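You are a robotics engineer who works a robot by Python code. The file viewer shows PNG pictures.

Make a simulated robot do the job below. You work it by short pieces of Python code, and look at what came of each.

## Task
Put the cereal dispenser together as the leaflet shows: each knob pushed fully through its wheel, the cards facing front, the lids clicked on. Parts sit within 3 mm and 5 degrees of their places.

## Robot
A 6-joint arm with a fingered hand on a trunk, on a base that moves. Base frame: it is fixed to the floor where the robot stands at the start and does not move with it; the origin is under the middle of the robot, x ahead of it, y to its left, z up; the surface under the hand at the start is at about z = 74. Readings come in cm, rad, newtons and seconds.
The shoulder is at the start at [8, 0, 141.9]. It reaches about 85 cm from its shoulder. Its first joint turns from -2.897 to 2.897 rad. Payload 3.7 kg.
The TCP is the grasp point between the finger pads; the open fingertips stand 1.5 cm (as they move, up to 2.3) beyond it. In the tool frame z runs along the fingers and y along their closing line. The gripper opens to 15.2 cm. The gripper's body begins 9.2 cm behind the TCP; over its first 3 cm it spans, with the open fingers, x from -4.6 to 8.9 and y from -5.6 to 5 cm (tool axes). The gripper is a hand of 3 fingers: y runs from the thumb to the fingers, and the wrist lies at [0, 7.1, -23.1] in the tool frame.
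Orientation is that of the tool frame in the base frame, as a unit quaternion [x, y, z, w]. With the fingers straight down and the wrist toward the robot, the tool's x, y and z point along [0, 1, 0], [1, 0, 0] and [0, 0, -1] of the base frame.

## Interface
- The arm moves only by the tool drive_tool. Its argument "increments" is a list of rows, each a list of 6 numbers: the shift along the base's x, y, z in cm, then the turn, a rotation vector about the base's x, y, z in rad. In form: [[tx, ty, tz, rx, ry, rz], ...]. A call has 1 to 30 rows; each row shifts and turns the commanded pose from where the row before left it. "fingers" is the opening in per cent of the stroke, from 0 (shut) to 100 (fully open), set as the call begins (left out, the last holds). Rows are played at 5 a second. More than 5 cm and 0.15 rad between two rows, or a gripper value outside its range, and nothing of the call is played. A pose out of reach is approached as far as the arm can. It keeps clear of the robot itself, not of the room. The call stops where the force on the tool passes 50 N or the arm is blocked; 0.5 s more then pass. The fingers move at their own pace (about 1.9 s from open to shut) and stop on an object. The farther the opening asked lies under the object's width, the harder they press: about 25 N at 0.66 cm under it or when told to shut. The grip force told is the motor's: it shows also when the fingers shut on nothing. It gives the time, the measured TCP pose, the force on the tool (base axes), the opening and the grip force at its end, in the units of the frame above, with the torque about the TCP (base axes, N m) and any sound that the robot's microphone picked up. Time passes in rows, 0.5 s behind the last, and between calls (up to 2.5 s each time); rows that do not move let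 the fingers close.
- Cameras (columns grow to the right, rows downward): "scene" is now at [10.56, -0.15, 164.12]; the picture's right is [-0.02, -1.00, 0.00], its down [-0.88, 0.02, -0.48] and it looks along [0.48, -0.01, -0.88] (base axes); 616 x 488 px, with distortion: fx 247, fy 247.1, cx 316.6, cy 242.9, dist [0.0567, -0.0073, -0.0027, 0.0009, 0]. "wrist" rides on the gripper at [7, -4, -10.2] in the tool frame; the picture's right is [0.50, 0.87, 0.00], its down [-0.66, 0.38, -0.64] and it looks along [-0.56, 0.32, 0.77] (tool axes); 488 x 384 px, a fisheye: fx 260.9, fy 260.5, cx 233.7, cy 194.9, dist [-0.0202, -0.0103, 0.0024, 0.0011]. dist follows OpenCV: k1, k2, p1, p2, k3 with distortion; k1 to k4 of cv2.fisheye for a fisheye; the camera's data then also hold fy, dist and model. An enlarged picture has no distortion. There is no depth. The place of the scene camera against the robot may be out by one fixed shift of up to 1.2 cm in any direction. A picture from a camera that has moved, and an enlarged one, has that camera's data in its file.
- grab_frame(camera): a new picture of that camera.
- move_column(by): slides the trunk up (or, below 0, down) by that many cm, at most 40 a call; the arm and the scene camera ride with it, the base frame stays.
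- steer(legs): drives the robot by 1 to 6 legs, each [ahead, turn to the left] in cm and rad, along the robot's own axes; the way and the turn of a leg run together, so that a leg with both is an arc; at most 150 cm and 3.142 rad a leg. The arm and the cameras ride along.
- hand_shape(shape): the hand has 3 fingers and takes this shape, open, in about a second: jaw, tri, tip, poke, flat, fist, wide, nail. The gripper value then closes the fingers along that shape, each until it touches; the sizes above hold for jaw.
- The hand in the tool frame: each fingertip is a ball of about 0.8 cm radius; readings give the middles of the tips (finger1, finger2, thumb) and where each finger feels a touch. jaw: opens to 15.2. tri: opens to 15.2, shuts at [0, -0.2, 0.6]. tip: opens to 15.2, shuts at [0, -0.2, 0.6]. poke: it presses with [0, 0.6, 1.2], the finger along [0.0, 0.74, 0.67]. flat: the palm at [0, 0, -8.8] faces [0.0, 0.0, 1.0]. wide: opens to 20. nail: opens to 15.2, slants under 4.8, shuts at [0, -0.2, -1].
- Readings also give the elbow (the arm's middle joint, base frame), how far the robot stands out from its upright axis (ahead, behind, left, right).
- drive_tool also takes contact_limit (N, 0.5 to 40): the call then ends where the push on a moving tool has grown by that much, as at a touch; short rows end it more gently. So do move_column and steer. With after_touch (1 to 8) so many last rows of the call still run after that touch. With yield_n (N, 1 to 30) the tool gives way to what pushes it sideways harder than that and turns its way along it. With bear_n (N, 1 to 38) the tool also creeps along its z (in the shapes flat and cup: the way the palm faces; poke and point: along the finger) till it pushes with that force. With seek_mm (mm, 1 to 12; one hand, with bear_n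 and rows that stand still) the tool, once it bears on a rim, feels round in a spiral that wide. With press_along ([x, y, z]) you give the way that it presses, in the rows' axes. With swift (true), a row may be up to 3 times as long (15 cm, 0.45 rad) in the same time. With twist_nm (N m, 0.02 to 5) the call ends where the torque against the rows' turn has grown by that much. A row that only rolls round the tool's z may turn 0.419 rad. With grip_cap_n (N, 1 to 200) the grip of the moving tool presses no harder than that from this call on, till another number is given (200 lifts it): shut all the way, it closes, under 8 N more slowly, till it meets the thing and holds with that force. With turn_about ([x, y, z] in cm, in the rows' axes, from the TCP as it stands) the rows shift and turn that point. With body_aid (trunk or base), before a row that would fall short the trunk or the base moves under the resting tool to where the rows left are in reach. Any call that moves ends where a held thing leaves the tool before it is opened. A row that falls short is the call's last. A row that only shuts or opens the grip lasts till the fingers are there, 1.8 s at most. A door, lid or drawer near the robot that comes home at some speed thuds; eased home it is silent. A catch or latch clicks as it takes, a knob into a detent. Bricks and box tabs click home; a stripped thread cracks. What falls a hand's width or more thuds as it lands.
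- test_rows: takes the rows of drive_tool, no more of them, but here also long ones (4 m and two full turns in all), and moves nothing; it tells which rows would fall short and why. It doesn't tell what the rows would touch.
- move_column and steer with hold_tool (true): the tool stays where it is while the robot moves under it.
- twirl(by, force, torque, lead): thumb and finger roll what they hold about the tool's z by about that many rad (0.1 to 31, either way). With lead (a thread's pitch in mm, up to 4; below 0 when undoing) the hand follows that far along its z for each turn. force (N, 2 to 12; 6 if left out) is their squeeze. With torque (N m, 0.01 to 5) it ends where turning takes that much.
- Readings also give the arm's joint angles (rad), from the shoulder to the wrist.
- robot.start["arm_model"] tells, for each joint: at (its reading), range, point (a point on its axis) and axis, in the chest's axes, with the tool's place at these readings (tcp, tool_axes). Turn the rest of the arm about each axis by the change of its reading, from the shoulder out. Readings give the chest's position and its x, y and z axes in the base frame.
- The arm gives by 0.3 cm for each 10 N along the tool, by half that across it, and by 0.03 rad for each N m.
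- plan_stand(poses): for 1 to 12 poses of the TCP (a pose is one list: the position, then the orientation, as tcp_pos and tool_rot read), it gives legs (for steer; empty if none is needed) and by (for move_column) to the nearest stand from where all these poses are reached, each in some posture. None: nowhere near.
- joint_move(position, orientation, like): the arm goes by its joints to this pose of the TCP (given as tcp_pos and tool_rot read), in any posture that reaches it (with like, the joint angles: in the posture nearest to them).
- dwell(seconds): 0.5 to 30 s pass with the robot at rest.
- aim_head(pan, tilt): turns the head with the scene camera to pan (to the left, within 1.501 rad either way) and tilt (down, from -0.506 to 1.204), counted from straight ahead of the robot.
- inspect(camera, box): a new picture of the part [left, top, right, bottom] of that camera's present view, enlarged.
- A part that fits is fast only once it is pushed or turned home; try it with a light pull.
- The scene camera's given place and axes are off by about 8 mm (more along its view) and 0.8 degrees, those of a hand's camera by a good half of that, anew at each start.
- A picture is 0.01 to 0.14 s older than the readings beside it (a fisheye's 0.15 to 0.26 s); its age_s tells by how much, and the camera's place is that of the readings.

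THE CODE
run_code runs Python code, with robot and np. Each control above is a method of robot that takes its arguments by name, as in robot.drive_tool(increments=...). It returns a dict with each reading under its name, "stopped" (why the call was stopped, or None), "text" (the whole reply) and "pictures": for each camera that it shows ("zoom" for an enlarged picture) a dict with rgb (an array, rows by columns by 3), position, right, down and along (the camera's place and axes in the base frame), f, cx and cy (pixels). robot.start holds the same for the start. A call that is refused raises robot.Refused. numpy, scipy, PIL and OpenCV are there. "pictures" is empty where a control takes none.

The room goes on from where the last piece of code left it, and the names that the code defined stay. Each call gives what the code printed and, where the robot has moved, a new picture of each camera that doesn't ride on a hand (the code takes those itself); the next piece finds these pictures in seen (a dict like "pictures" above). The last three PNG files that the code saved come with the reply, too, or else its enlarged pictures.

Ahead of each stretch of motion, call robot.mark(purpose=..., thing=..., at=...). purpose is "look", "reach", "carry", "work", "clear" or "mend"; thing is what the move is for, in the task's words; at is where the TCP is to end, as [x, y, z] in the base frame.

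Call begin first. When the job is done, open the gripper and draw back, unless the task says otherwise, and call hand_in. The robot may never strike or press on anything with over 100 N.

Request:
begin()

```text
The code runs in /workdir/runs/start0.
t: 0.0
tcp_pos: [43.18, 41.41, 105.79]
tool_rot: [0.708, 0.707, 0.001, 0.0]
wrist_force: [0.5, -0.4, 0.2]
moment: [-0.03, 0.05, -0.02]
width: 15.16
grasp_force: 0.0
shape: jaw
fingertips: [[7.27, 4.22, 0.64], [-7.31, 4.3, 0.61], [-0.01, -8.42, 0.57]]
joint angles: [-0.773, 1.223, 0.0, 0.304, 0.52, -2.011, 0.881]
elbow: [32.0, 23.34, 133.65]
trunk travel left (down, up): [-78.0, 6.0]
robot x, y, heading: [0.07, 0.13, 0.004]
stands out: [56.6, 26.8, 51.0, 30.4]
chest position: [-0.12, 0.03, 141.82]
chest axes: [[1.0, 0.0, 0.0], [0.0, 1.0, -0.0002], [0.0, 0.0002, 1.0]]
head pan, tilt: [-0.024, 1.073]
at 0 s; pictures: scene
```

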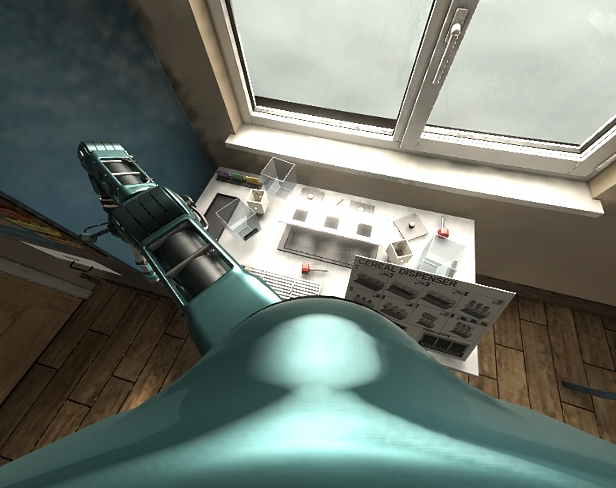

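```python
print(robot.start.keys())
print(robot.start['text'])
print(robot.start['arm_model'])
from PIL import Image
def save(p,name):
    Image.fromarray(p['rgb']).save(name)
r=robot.inspect(camera='scene',box=[340,245,520,375]); save(r['pictures']['zoom'],'a.png')
print(r['text'])
print({k:(v if k!='rgb' else v.shape) for k,v in r['pictures']['zoom'].items()})
r=robot.inspect(camera='scene',box=[200,150,360,300]); save(r['pictures']['zoom'],'b.png')
r=robot.inspect(camera='scene',box=[330,170,490,300]); save(r['pictures']['zoom'],'c.png')
```

```text
dict_keys(['stopped', 'text', 't', 'tcp_pos', 'tool_rot', 'wrist_force', 'moment', 'width', 'grasp_force', 'shape', 'fingertips', 'joint angles', 'elbow', 'trunk travel left (down, up)', 'robot x, y, heading', 'stands out', 'chest position', 'chest axes', 'head pan, tilt', 'pictures', 'arm_model'])
t: 0.0
tcp_pos: [43.18, 41.41, 105.79]
tool_rot: [0.708, 0.707, 0.001, 0.0]
wrist_force: [0.5, -0.4, 0.2]
moment: [-0.03, 0.05, -0.02]
width: 15.16
grasp_force: 0.0
shape: jaw
fingertips: [[7.27, 4.22, 0.64], [-7.31, 4.3, 0.61], [-0.01, -8.42, 0.57]]
joint angles: [-0.773, 1.223, 0.0, 0.304, 0.52, -2.011, 0.881]
elbow: [32.0, 23.34, 133.65]
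trunk travel left (down, up): [-78.0, 6.0]
robot x, y, heading: [0.07, 0.13, 0.004]
stands out: [56.6, 26.8, 51.0, 30.4]
chest position: [-0.12, 0.03, 141.82]
chest axes: [[1.0, 0.0, 0.0], [0.0, 1.0, -0.0002], [0.0, 0.0002, 1.0]]
head pan, tilt: [-0.024, 1.073]
{'at': [-0.7737, 1.22278, 0.0, 0.30351, 0.51941, -2.0101, 0.88087], 'range': [[-2.86234, 2.86234], [-1.15192, 2.16421], [0.0, 0.0], [0.03491, 2.56563], [-2.86234, 2.86234], [-2.00713, 0.95993], [-3.00197, 3.00197]], 'point': [[8.0, -0.02, 9.83], [8.0, -0.02, 0.01], [14.88, 6.7, -3.48], [31.8, 23.23, -8.33], [37.68, 28.97, -12.2], [50.39, 41.4, -12.99], [45.89, 41.4, -18.36]], 'axis': [[0.0, 0.0002, -1.0], [0.6988, -0.7153, -0.0001], [0.0, 0.0, 0.0], [0.6988, -0.7153, -0.0001], [0.7146, 0.6981, -0.0443], [0.5909, -0.6363, -0.4959], [-0.6427, 0.0002, -0.7661]], 'slides': [False, False, False, False, False, False, False], 'tcp': [43.33, 41.4, -36.05], 'tool_axes': [[0.0, 1.0, 0.0002], [1.0, 0.0, 0.0001], [0.0001, 0.0002, -1.0]]}
3.55 times; it has an f, cx and cy of its own
{'position': array([ 1.0560e+01, -1.5000e-01,  1.6412e+02]), 'right': array([-2.360e-02, -9.997e-01,  2.000e-04]), 'down': array([-0.8786,  0.0207, -0.4771]), 'along': array([ 0.477 , -0.0114, -0.8788]), 'f': 877.1, 'cx': -81.8, 'cy': 8.2, 'age_s': 0.028, 'rgb': (488, 616, 3)}
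at 0 s; pictures: a.png, b.png, c.png
```

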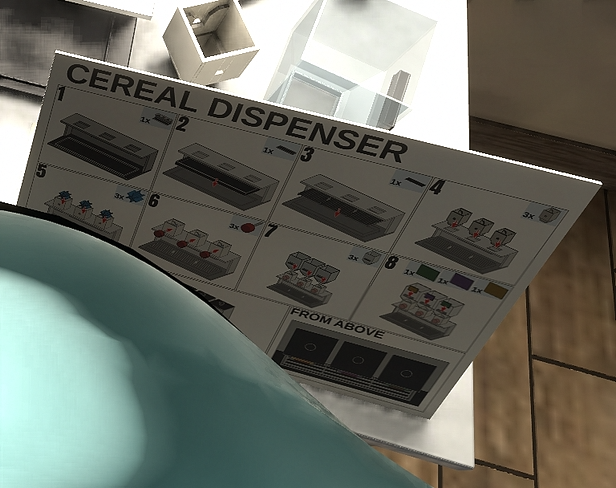

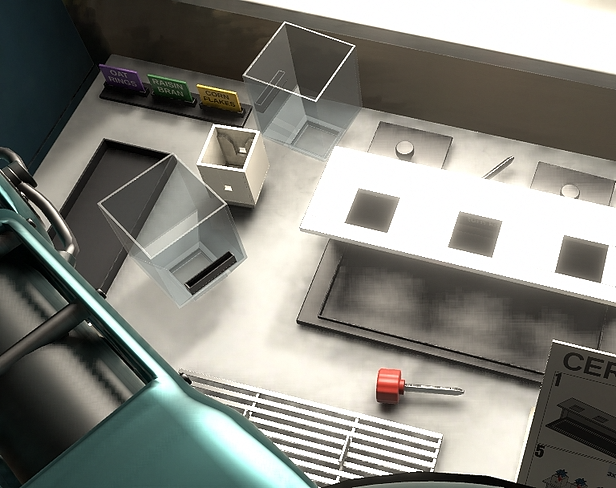

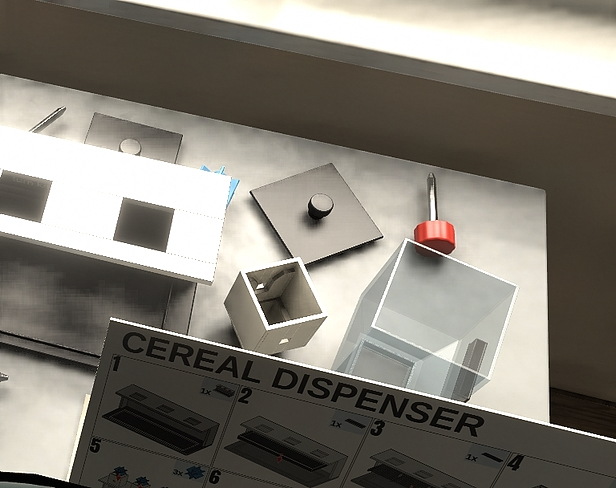

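```python
def zoom(box,name,cam='scene',gain=1.0,scale=2):
    r=robot.inspect(camera=cam,box=[int(b) for b in box]); p=r['pictures']['zoom']
    im=np.clip(p['rgb'].astype(float)*gain,0,255).astype(np.uint8)
    I=Image.fromarray(im)
    if scale!=1: I=I.resize((int(I.width*scale),int(I.height*scale)),Image.LANCZOS)
    I.save(name)
    return p
zoom([345,255,435,325],'a.png',gain=2.2)
zoom([415,272,505,342],'b.png',gain=2.2)
zoom([395,300,485,370],'c.png',gain=2.2)
```

```text
at 0 s; pictures: a.png, b.png, c.png
```

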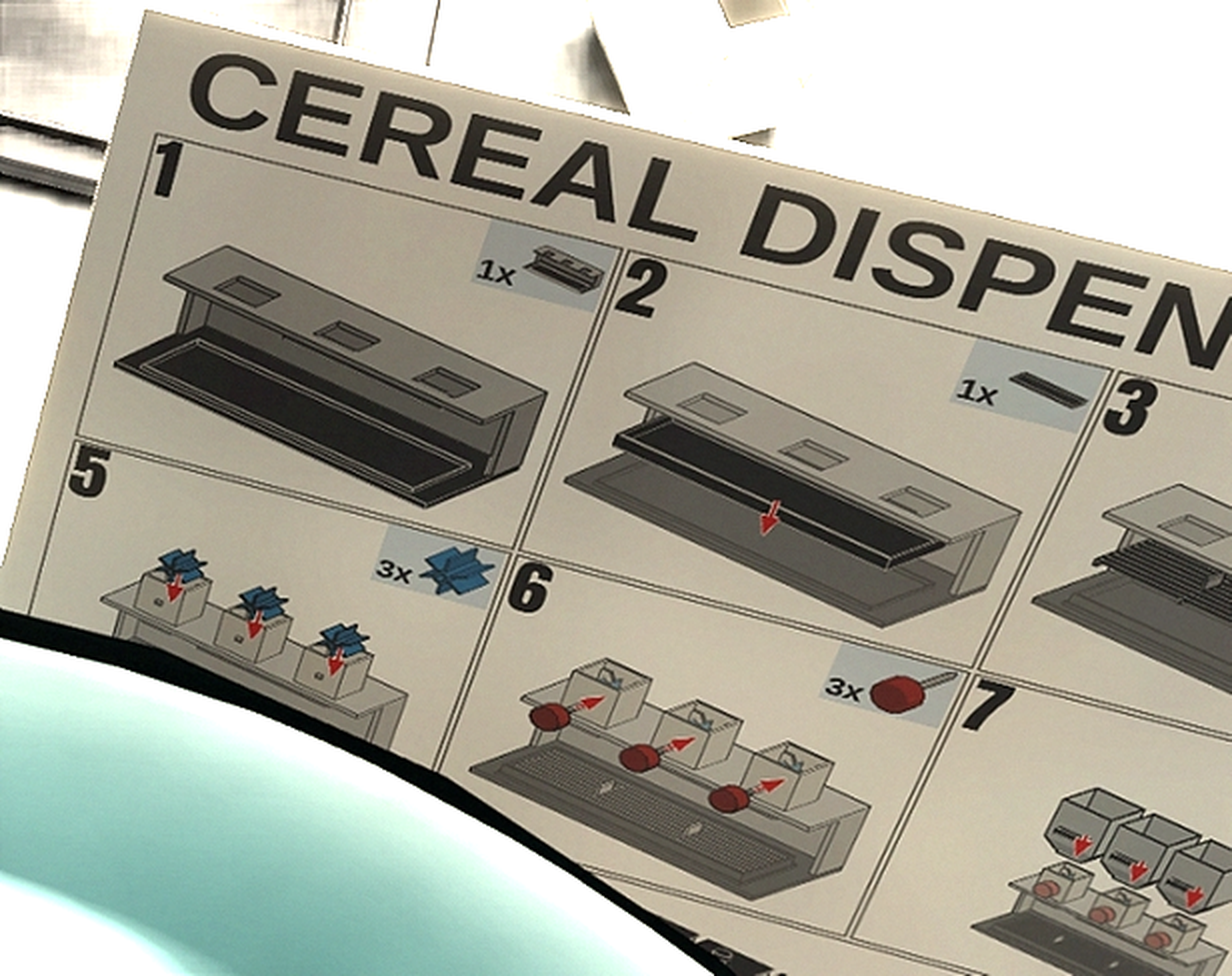

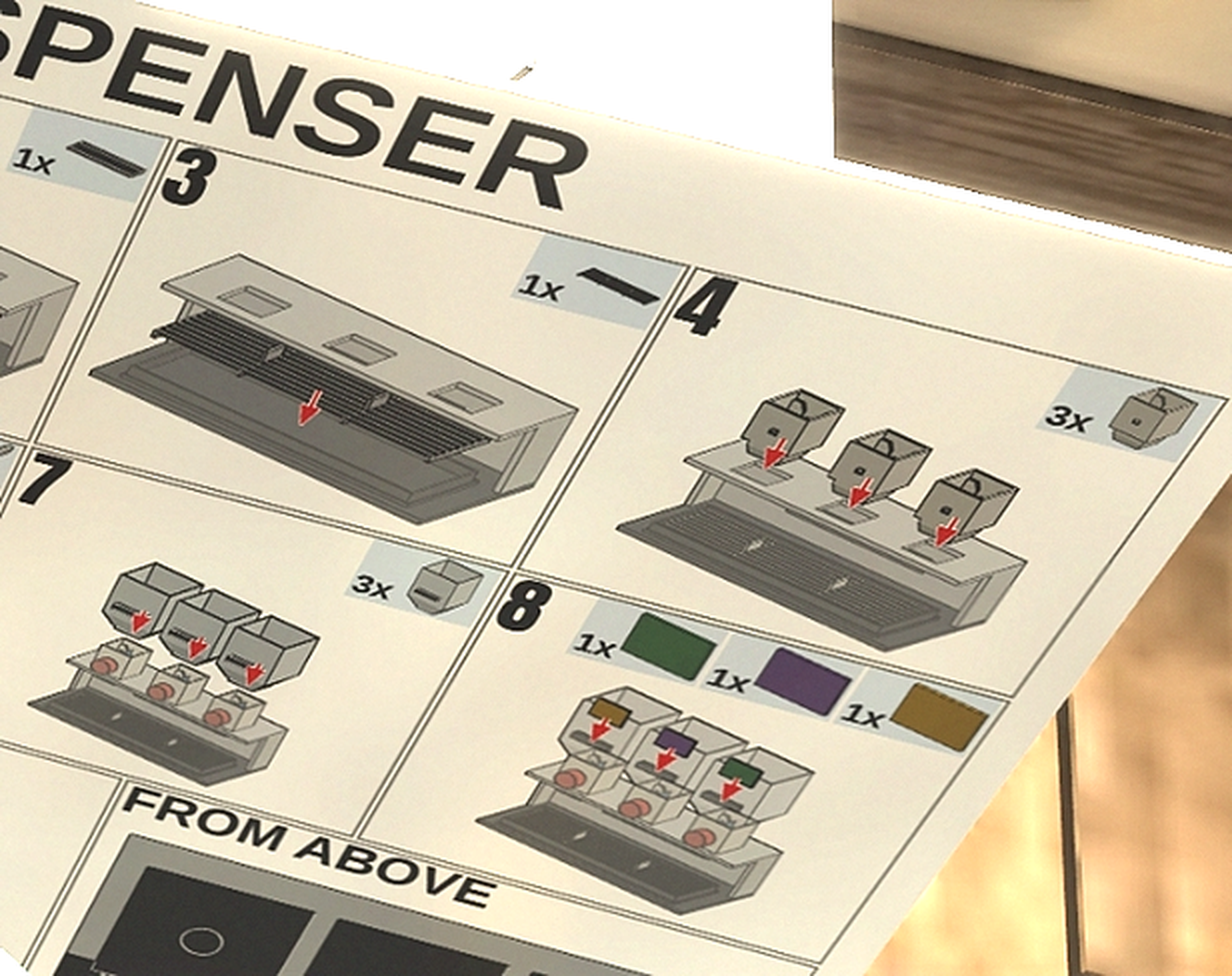

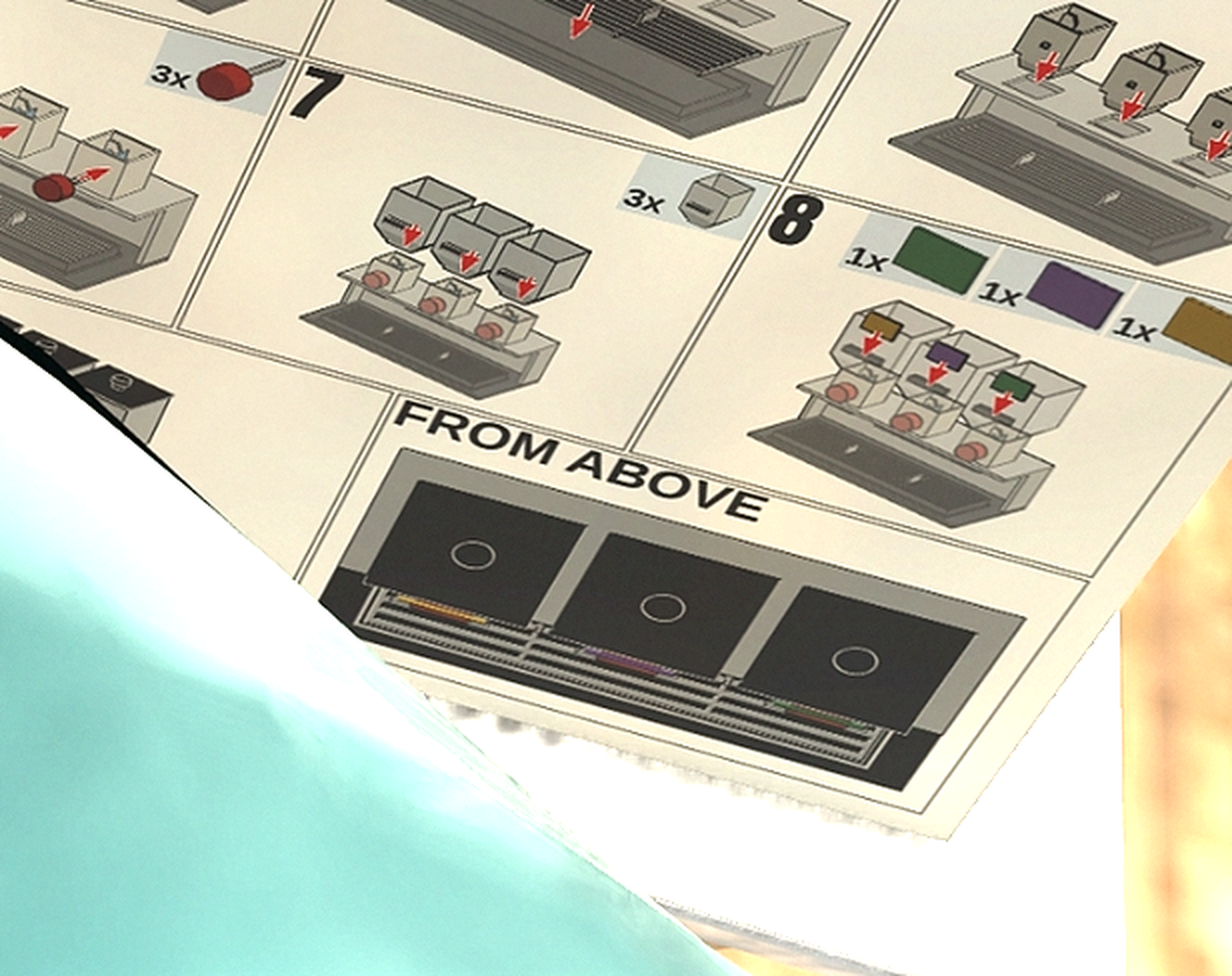

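```python
r=robot.grab_frame(camera='wrist'); p=r['pictures']['wrist']; print({k:(v if k!='rgb' else v.shape) for k,v in p.items()})
Image.fromarray(p['rgb']).resize((976,768),Image.LANCZOS).save('a.png')
W0=p
zoom([195,150,295,230],'b.png')
zoom([195,190,295,270],'c.png')
print({k:(v if k!='rgb' else v.shape) for k,v in robot.start['pictures']['scene'].items()})
```

```text
{'position': array([ 39.3 ,  48.34, 116.05]), 'right': array([ 8.657e-01,  5.005e-01, -8.000e-04]), 'down': array([ 0.3832, -0.6619,  0.6442]), 'along': array([ 0.3219, -0.558 , -0.7649]), 'f': 260.9, 'cx': 233.7, 'cy': 194.9, 'fy': 260.5, 'dist': array([-0.0202, -0.0103,  0.0024,  0.0011]), 'model': 'fisheye', 'age_s': 0.193, 'rgb': (384, 488, 3)}
{'position': array([ 1.0560e+01, -1.5000e-01,  1.6412e+02]), 'right': array([-2.360e-02, -9.997e-01,  2.000e-04]), 'down': array([-0.8786,  0.0207, -0.4771]), 'along': array([ 0.477 , -0.0114, -0.8788]), 'f': 247.0, 'cx': 316.6, 'cy': 242.9, 'fy': 247.1, 'dist': array([ 0.0567, -0.0073, -0.0027,  0.0009,  0.    ]), 'model': 'radial', 'age_s': 0.028, 'rgb': (488, 616, 3)}
at 0 s; pictures: a.png, b.png, c.png
```

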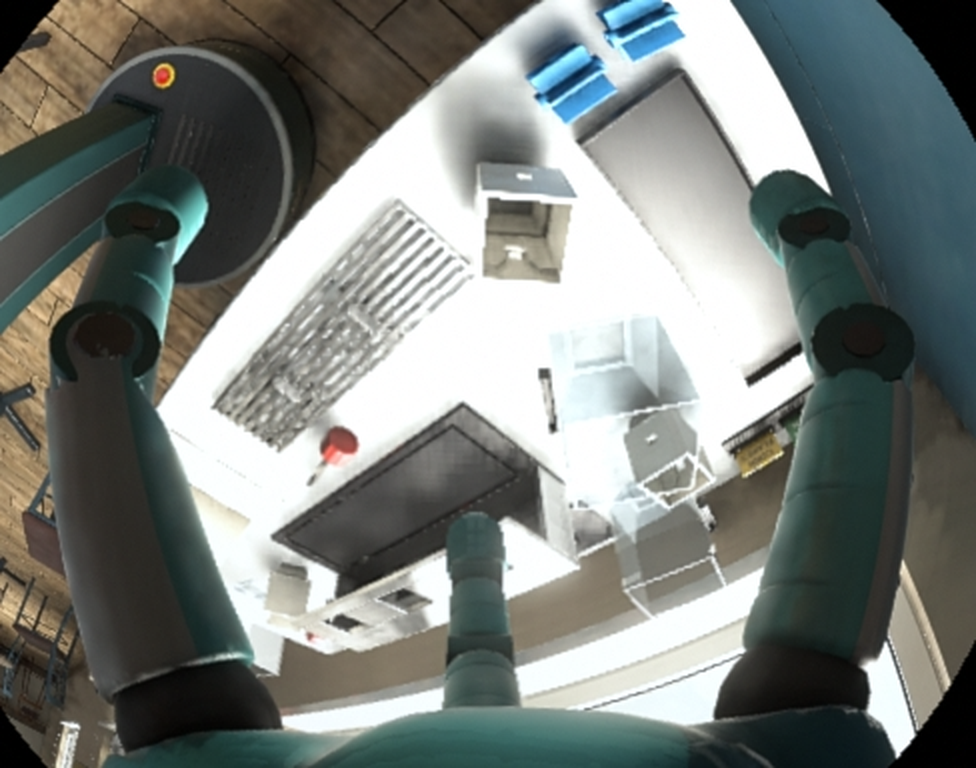

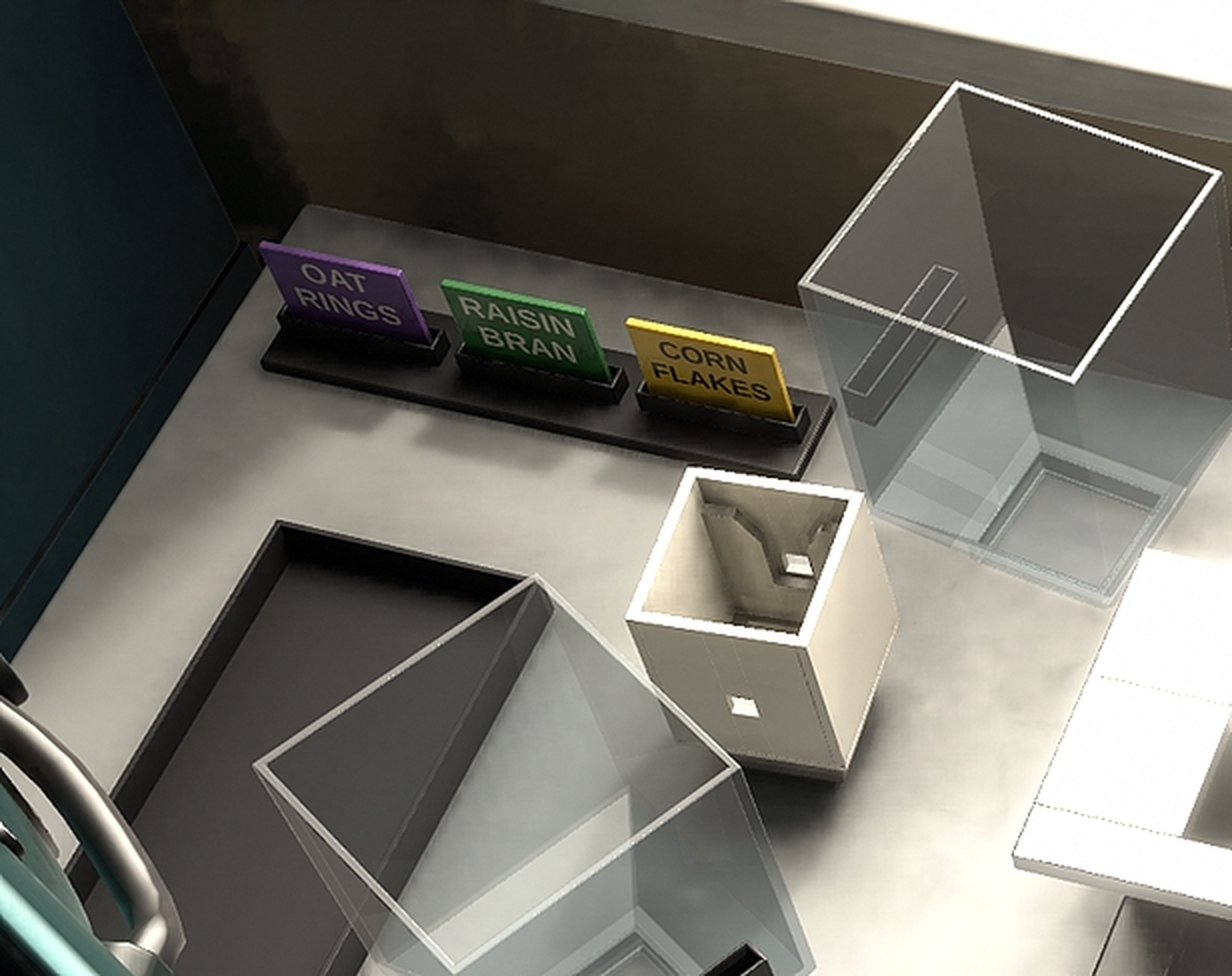

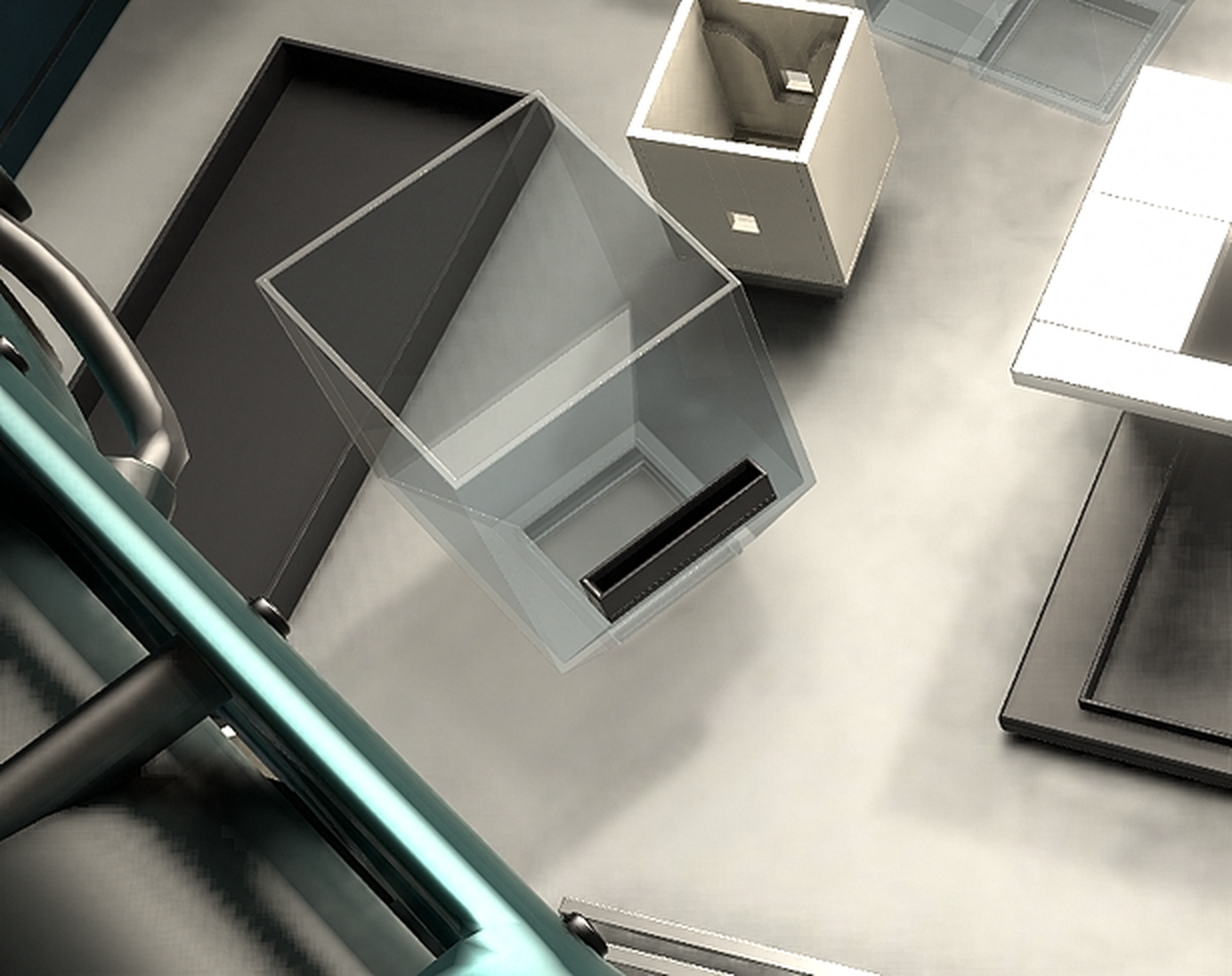

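```python
zoom([270,180,370,260],'a.png')
zoom([350,190,450,270],'b.png')
zoom([250,230,350,310],'c.png')
```

```text
at 0 s; pictures: a.png, b.png, c.png
```

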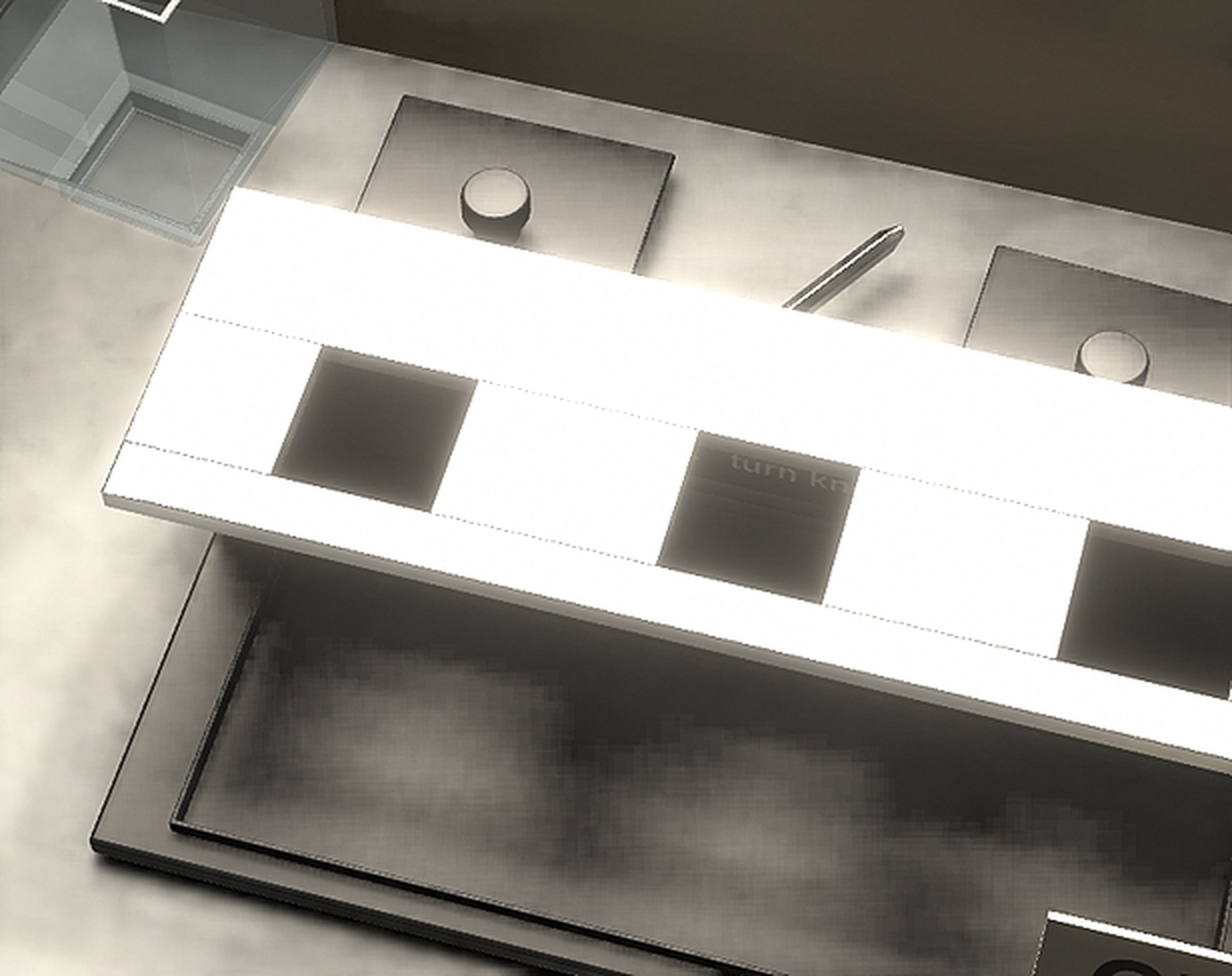

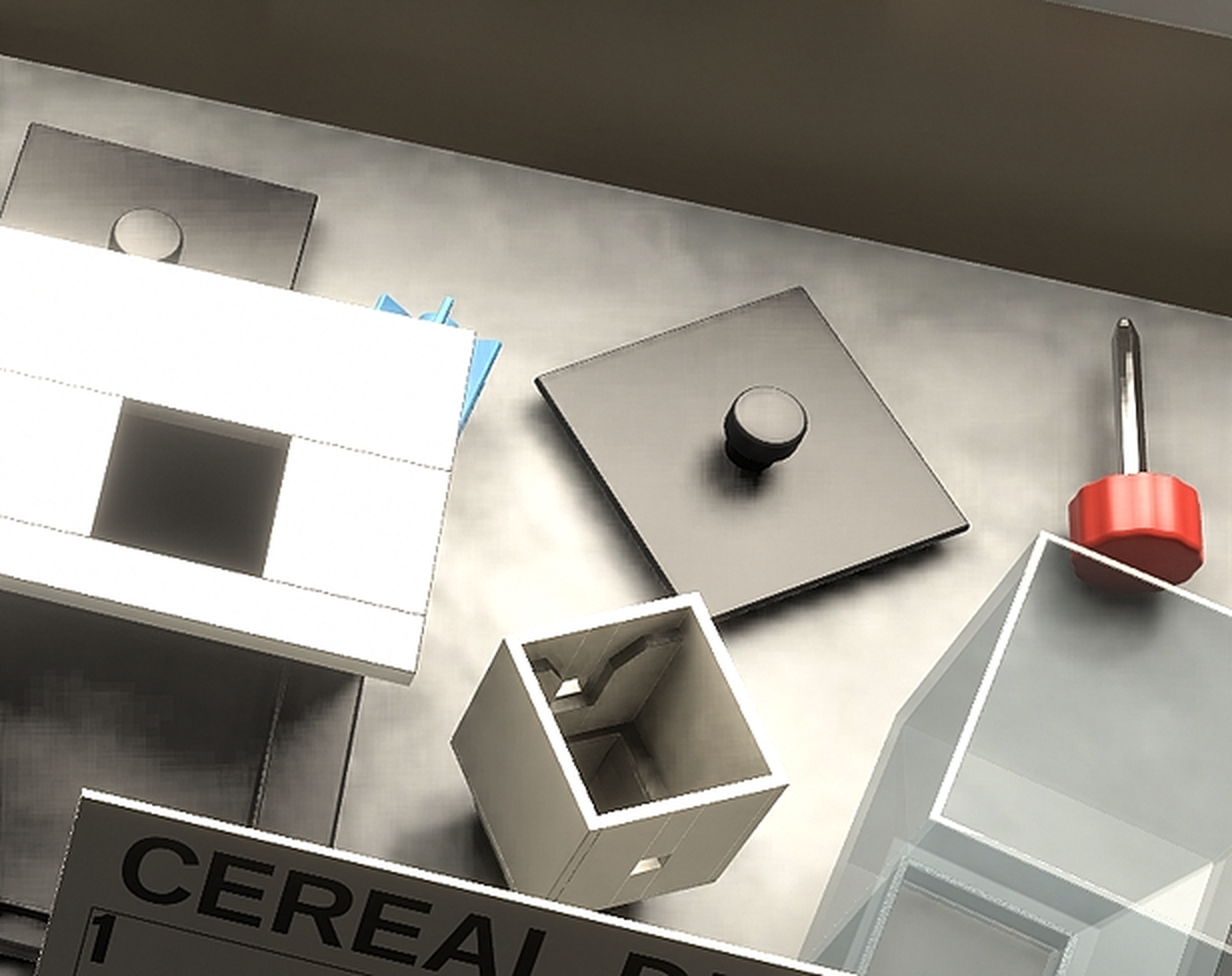

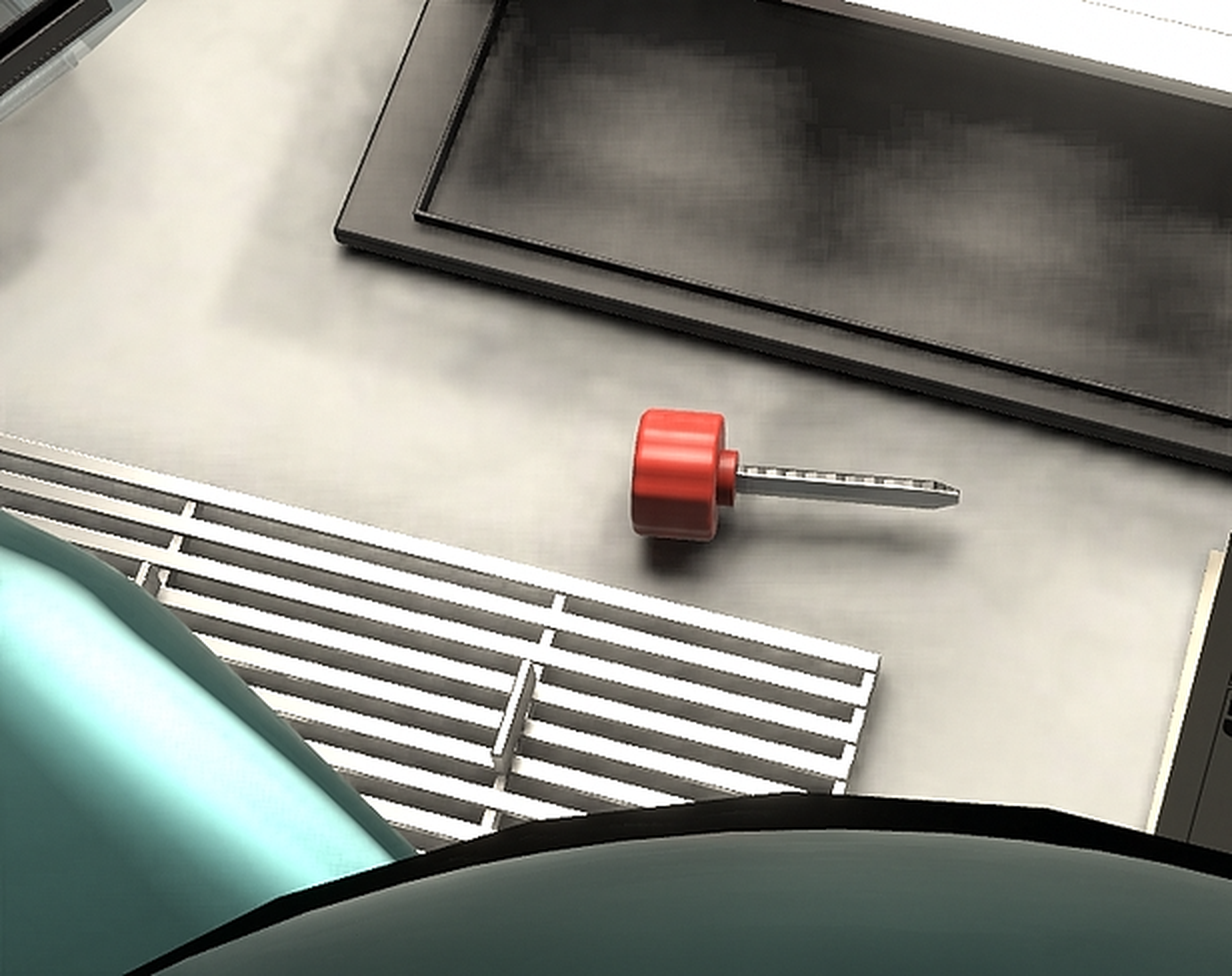

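```python
p=zoom([240,0,360,90],'a.png',cam='wrist');print({k:(v if k!='rgb' else v.shape) for k,v in p.items()})
zoom([90,90,250,240],'b.png',cam='wrist')
zoom([220,65,320,150],'c.png',cam='wrist')
```

```text
{'position': array([ 39.3 ,  48.34, 116.05]), 'right': array([ 8.657e-01,  5.005e-01, -8.000e-04]), 'down': array([ 0.3832, -0.6619,  0.6442]), 'along': array([ 0.3219, -0.558 , -0.7649]), 'f': 722.9, 'cx': -18.7, 'cy': 789.8, 'age_s': 0.193, 'rgb': (488, 488, 3)}
at 0 s; pictures: a.png, b.png, c.png
```

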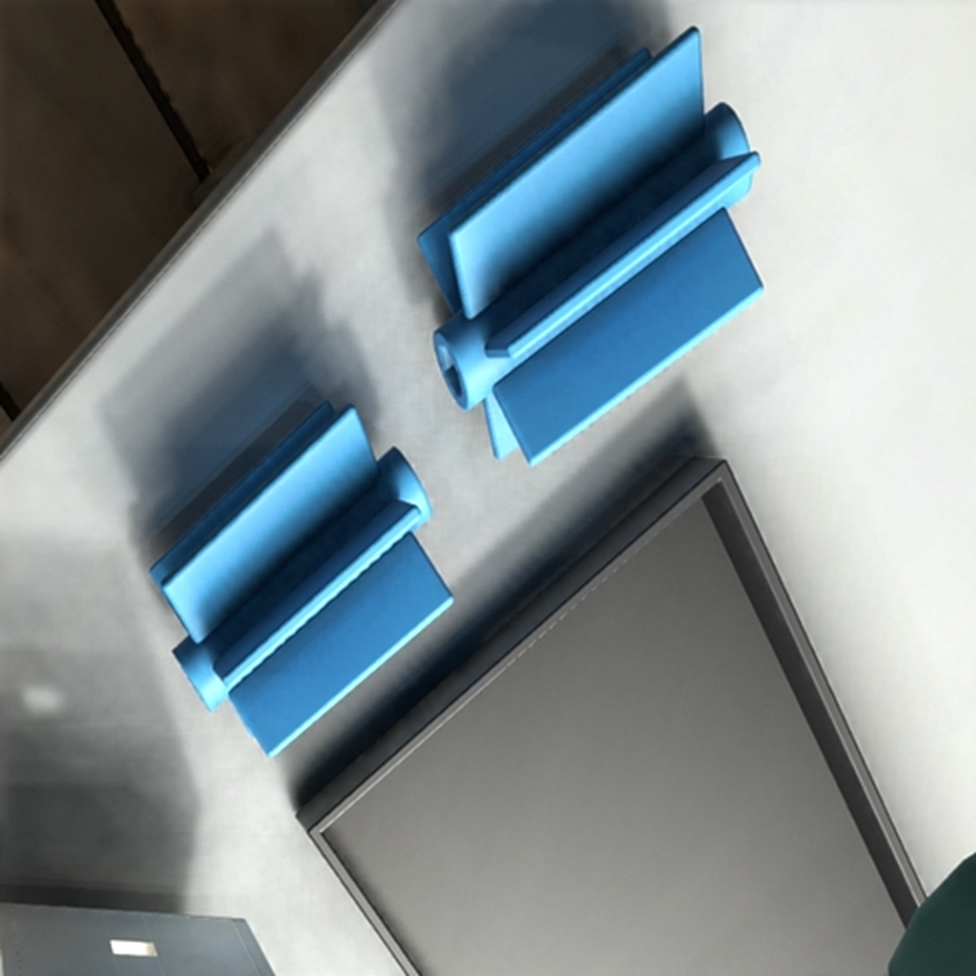

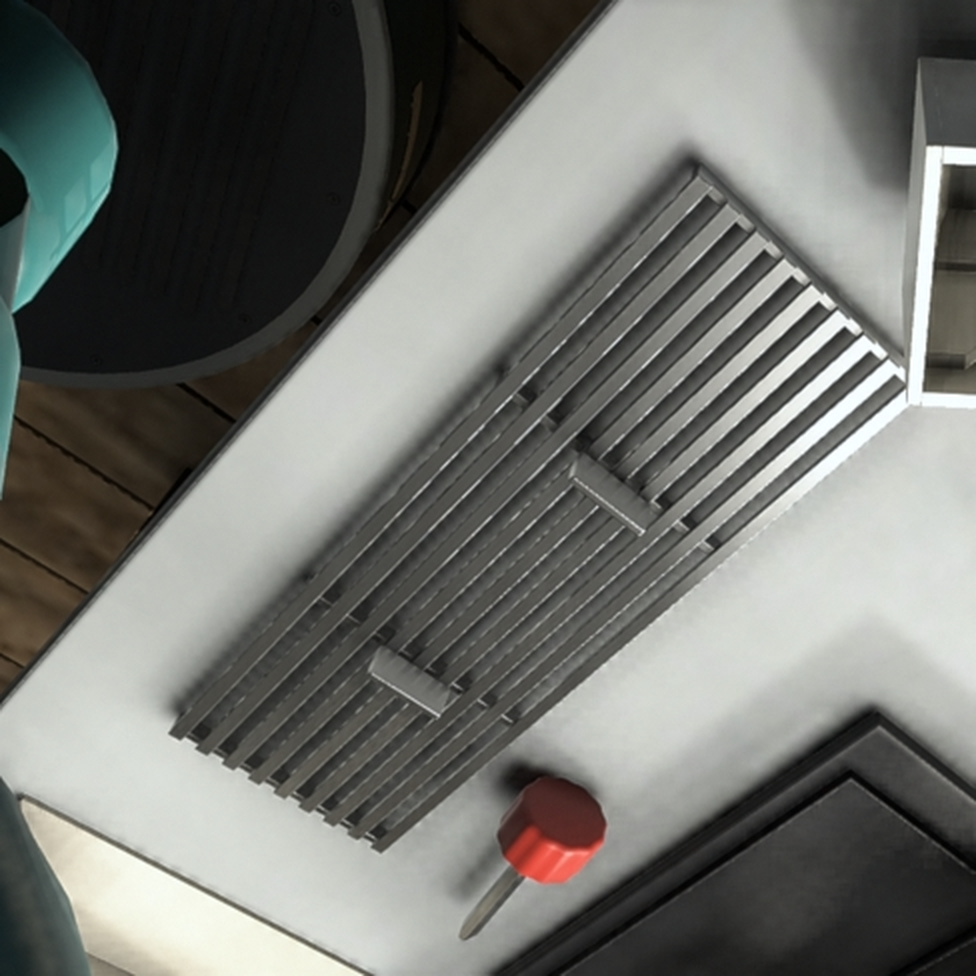

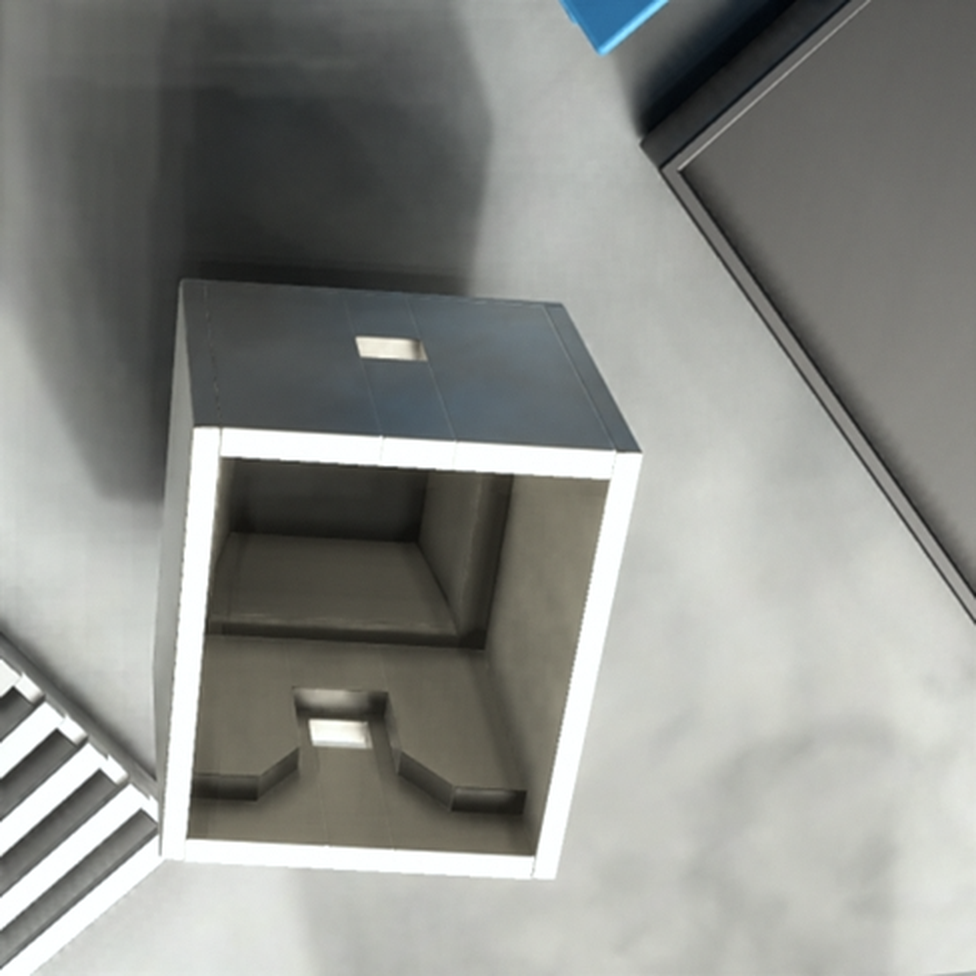

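```python
import cv2, pickle, os
from scipy.spatial.transform import Rotation as Rot
from scipy.optimize import least_squares
from PIL import ImageDraw
np.set_printoptions(precision=3,suppress=True,linewidth=160)
PICS={}
STATE={'last':robot.start}
def zoom(box,key,cam='scene',gain=1.0,scale=2,out=None,gamma=1.0):
    r=robot.inspect(camera=cam,box=[int(b) for b in box]); p=dict(r['pictures']['zoom'])
    p['cam']=cam; p['scale']=scale; p['state']={k:STATE['last'].get(k) for k in ['tcp_pos','tool_rot','head pan, tilt','robot x, y, heading','chest position','t']}
    PICS[key]=p
    if out: show(key,out,gain,gamma)
    return p
def img(key,gain=1.0,gamma=1.0):
    p=PICS[key]; s=p['scale']
    im=np.clip(((p['rgb'].astype(float)/255)**gamma)*255*gain,0,255).astype(np.uint8)
    I=Image.fromarray(im)
    if s!=1: I=I.resize((int(I.width*s),int(I.height*s)),Image.BICUBIC)
    return I
def show(key,out,gain=1.0,gamma=1.0):
    img(key,gain,gamma).save(out)
def camRt(p):
    R=np.array([p['right'],p['down'],p['along']],float).T
    U,_,Vt=np.linalg.svd(R); R=U@Vt
    return R,np.array(p['position'],float)
def campose(p):
    return camRt(p)
def ray(key,uv):
    p=PICS[key]; s=p['scale']; R,t=campose(p)
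    u=(uv[0]+0.5)/s-0.5; v=(uv[1]+0.5)/s-0.5
    d=R@np.array([(u-p['cx'])/p['f'],(v-p['cy'])/p['f'],1.0])
    return t,d/np.linalg.norm(d)
def onz(key,uv,z):
    t,d=ray(key,uv); return t+d*(z-t[2])/d[2]
def proj(key,P):
    p=PICS[key]; s=p['scale']; R,t=campose(p)
    q=(np.atleast_2d(P)-t)@R
    uv=np.c_[q[:,0]/q[:,2]*p['f']+p['cx'],q[:,1]/q[:,2]*p['f']+p['cy']]
    uv=(uv+0.5)*s-0.5
    return uv if np.ndim(P)>1 else uv[0]
def tri(obs):
    A=np.zeros((3,3));b=np.zeros(3);rs=[ray(k,uv) for k,uv in obs]
    for t,d in rs:
        M=np.eye(3)-np.outer(d,d);A+=M;b+=M@t
    P=np.linalg.solve(A,b)
    return P,[float(np.round(np.linalg.norm((np.eye(3)-np.outer(d,d))@(P-t)),2)) for t,d in rs]
zoom([195,150,295,230],'s0a');zoom([195,190,295,270],'s0b');zoom([270,180,370,260],'s0c');zoom([350,190,450,270],'s0d');zoom([250,230,350,310],'s0e')
zoom([400,200,500,280],'s0f'); zoom([330,240,530,390],'s0g')
zoom([240,0,360,90],'w0a',cam='wrist');zoom([90,90,250,240],'w0b',cam='wrist');zoom([220,65,320,150],'w0c',cam='wrist')
zoom([125,190,305,340],'w0d',cam='wrist',out='a.png')
zoom([260,130,410,310],'w0e',cam='wrist',out='b.png')
zoom([270,20,420,200],'w0f',cam='wrist',out='c.png')
```

```text
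at 0 s; pictures: a.png, b.png, c.png
```

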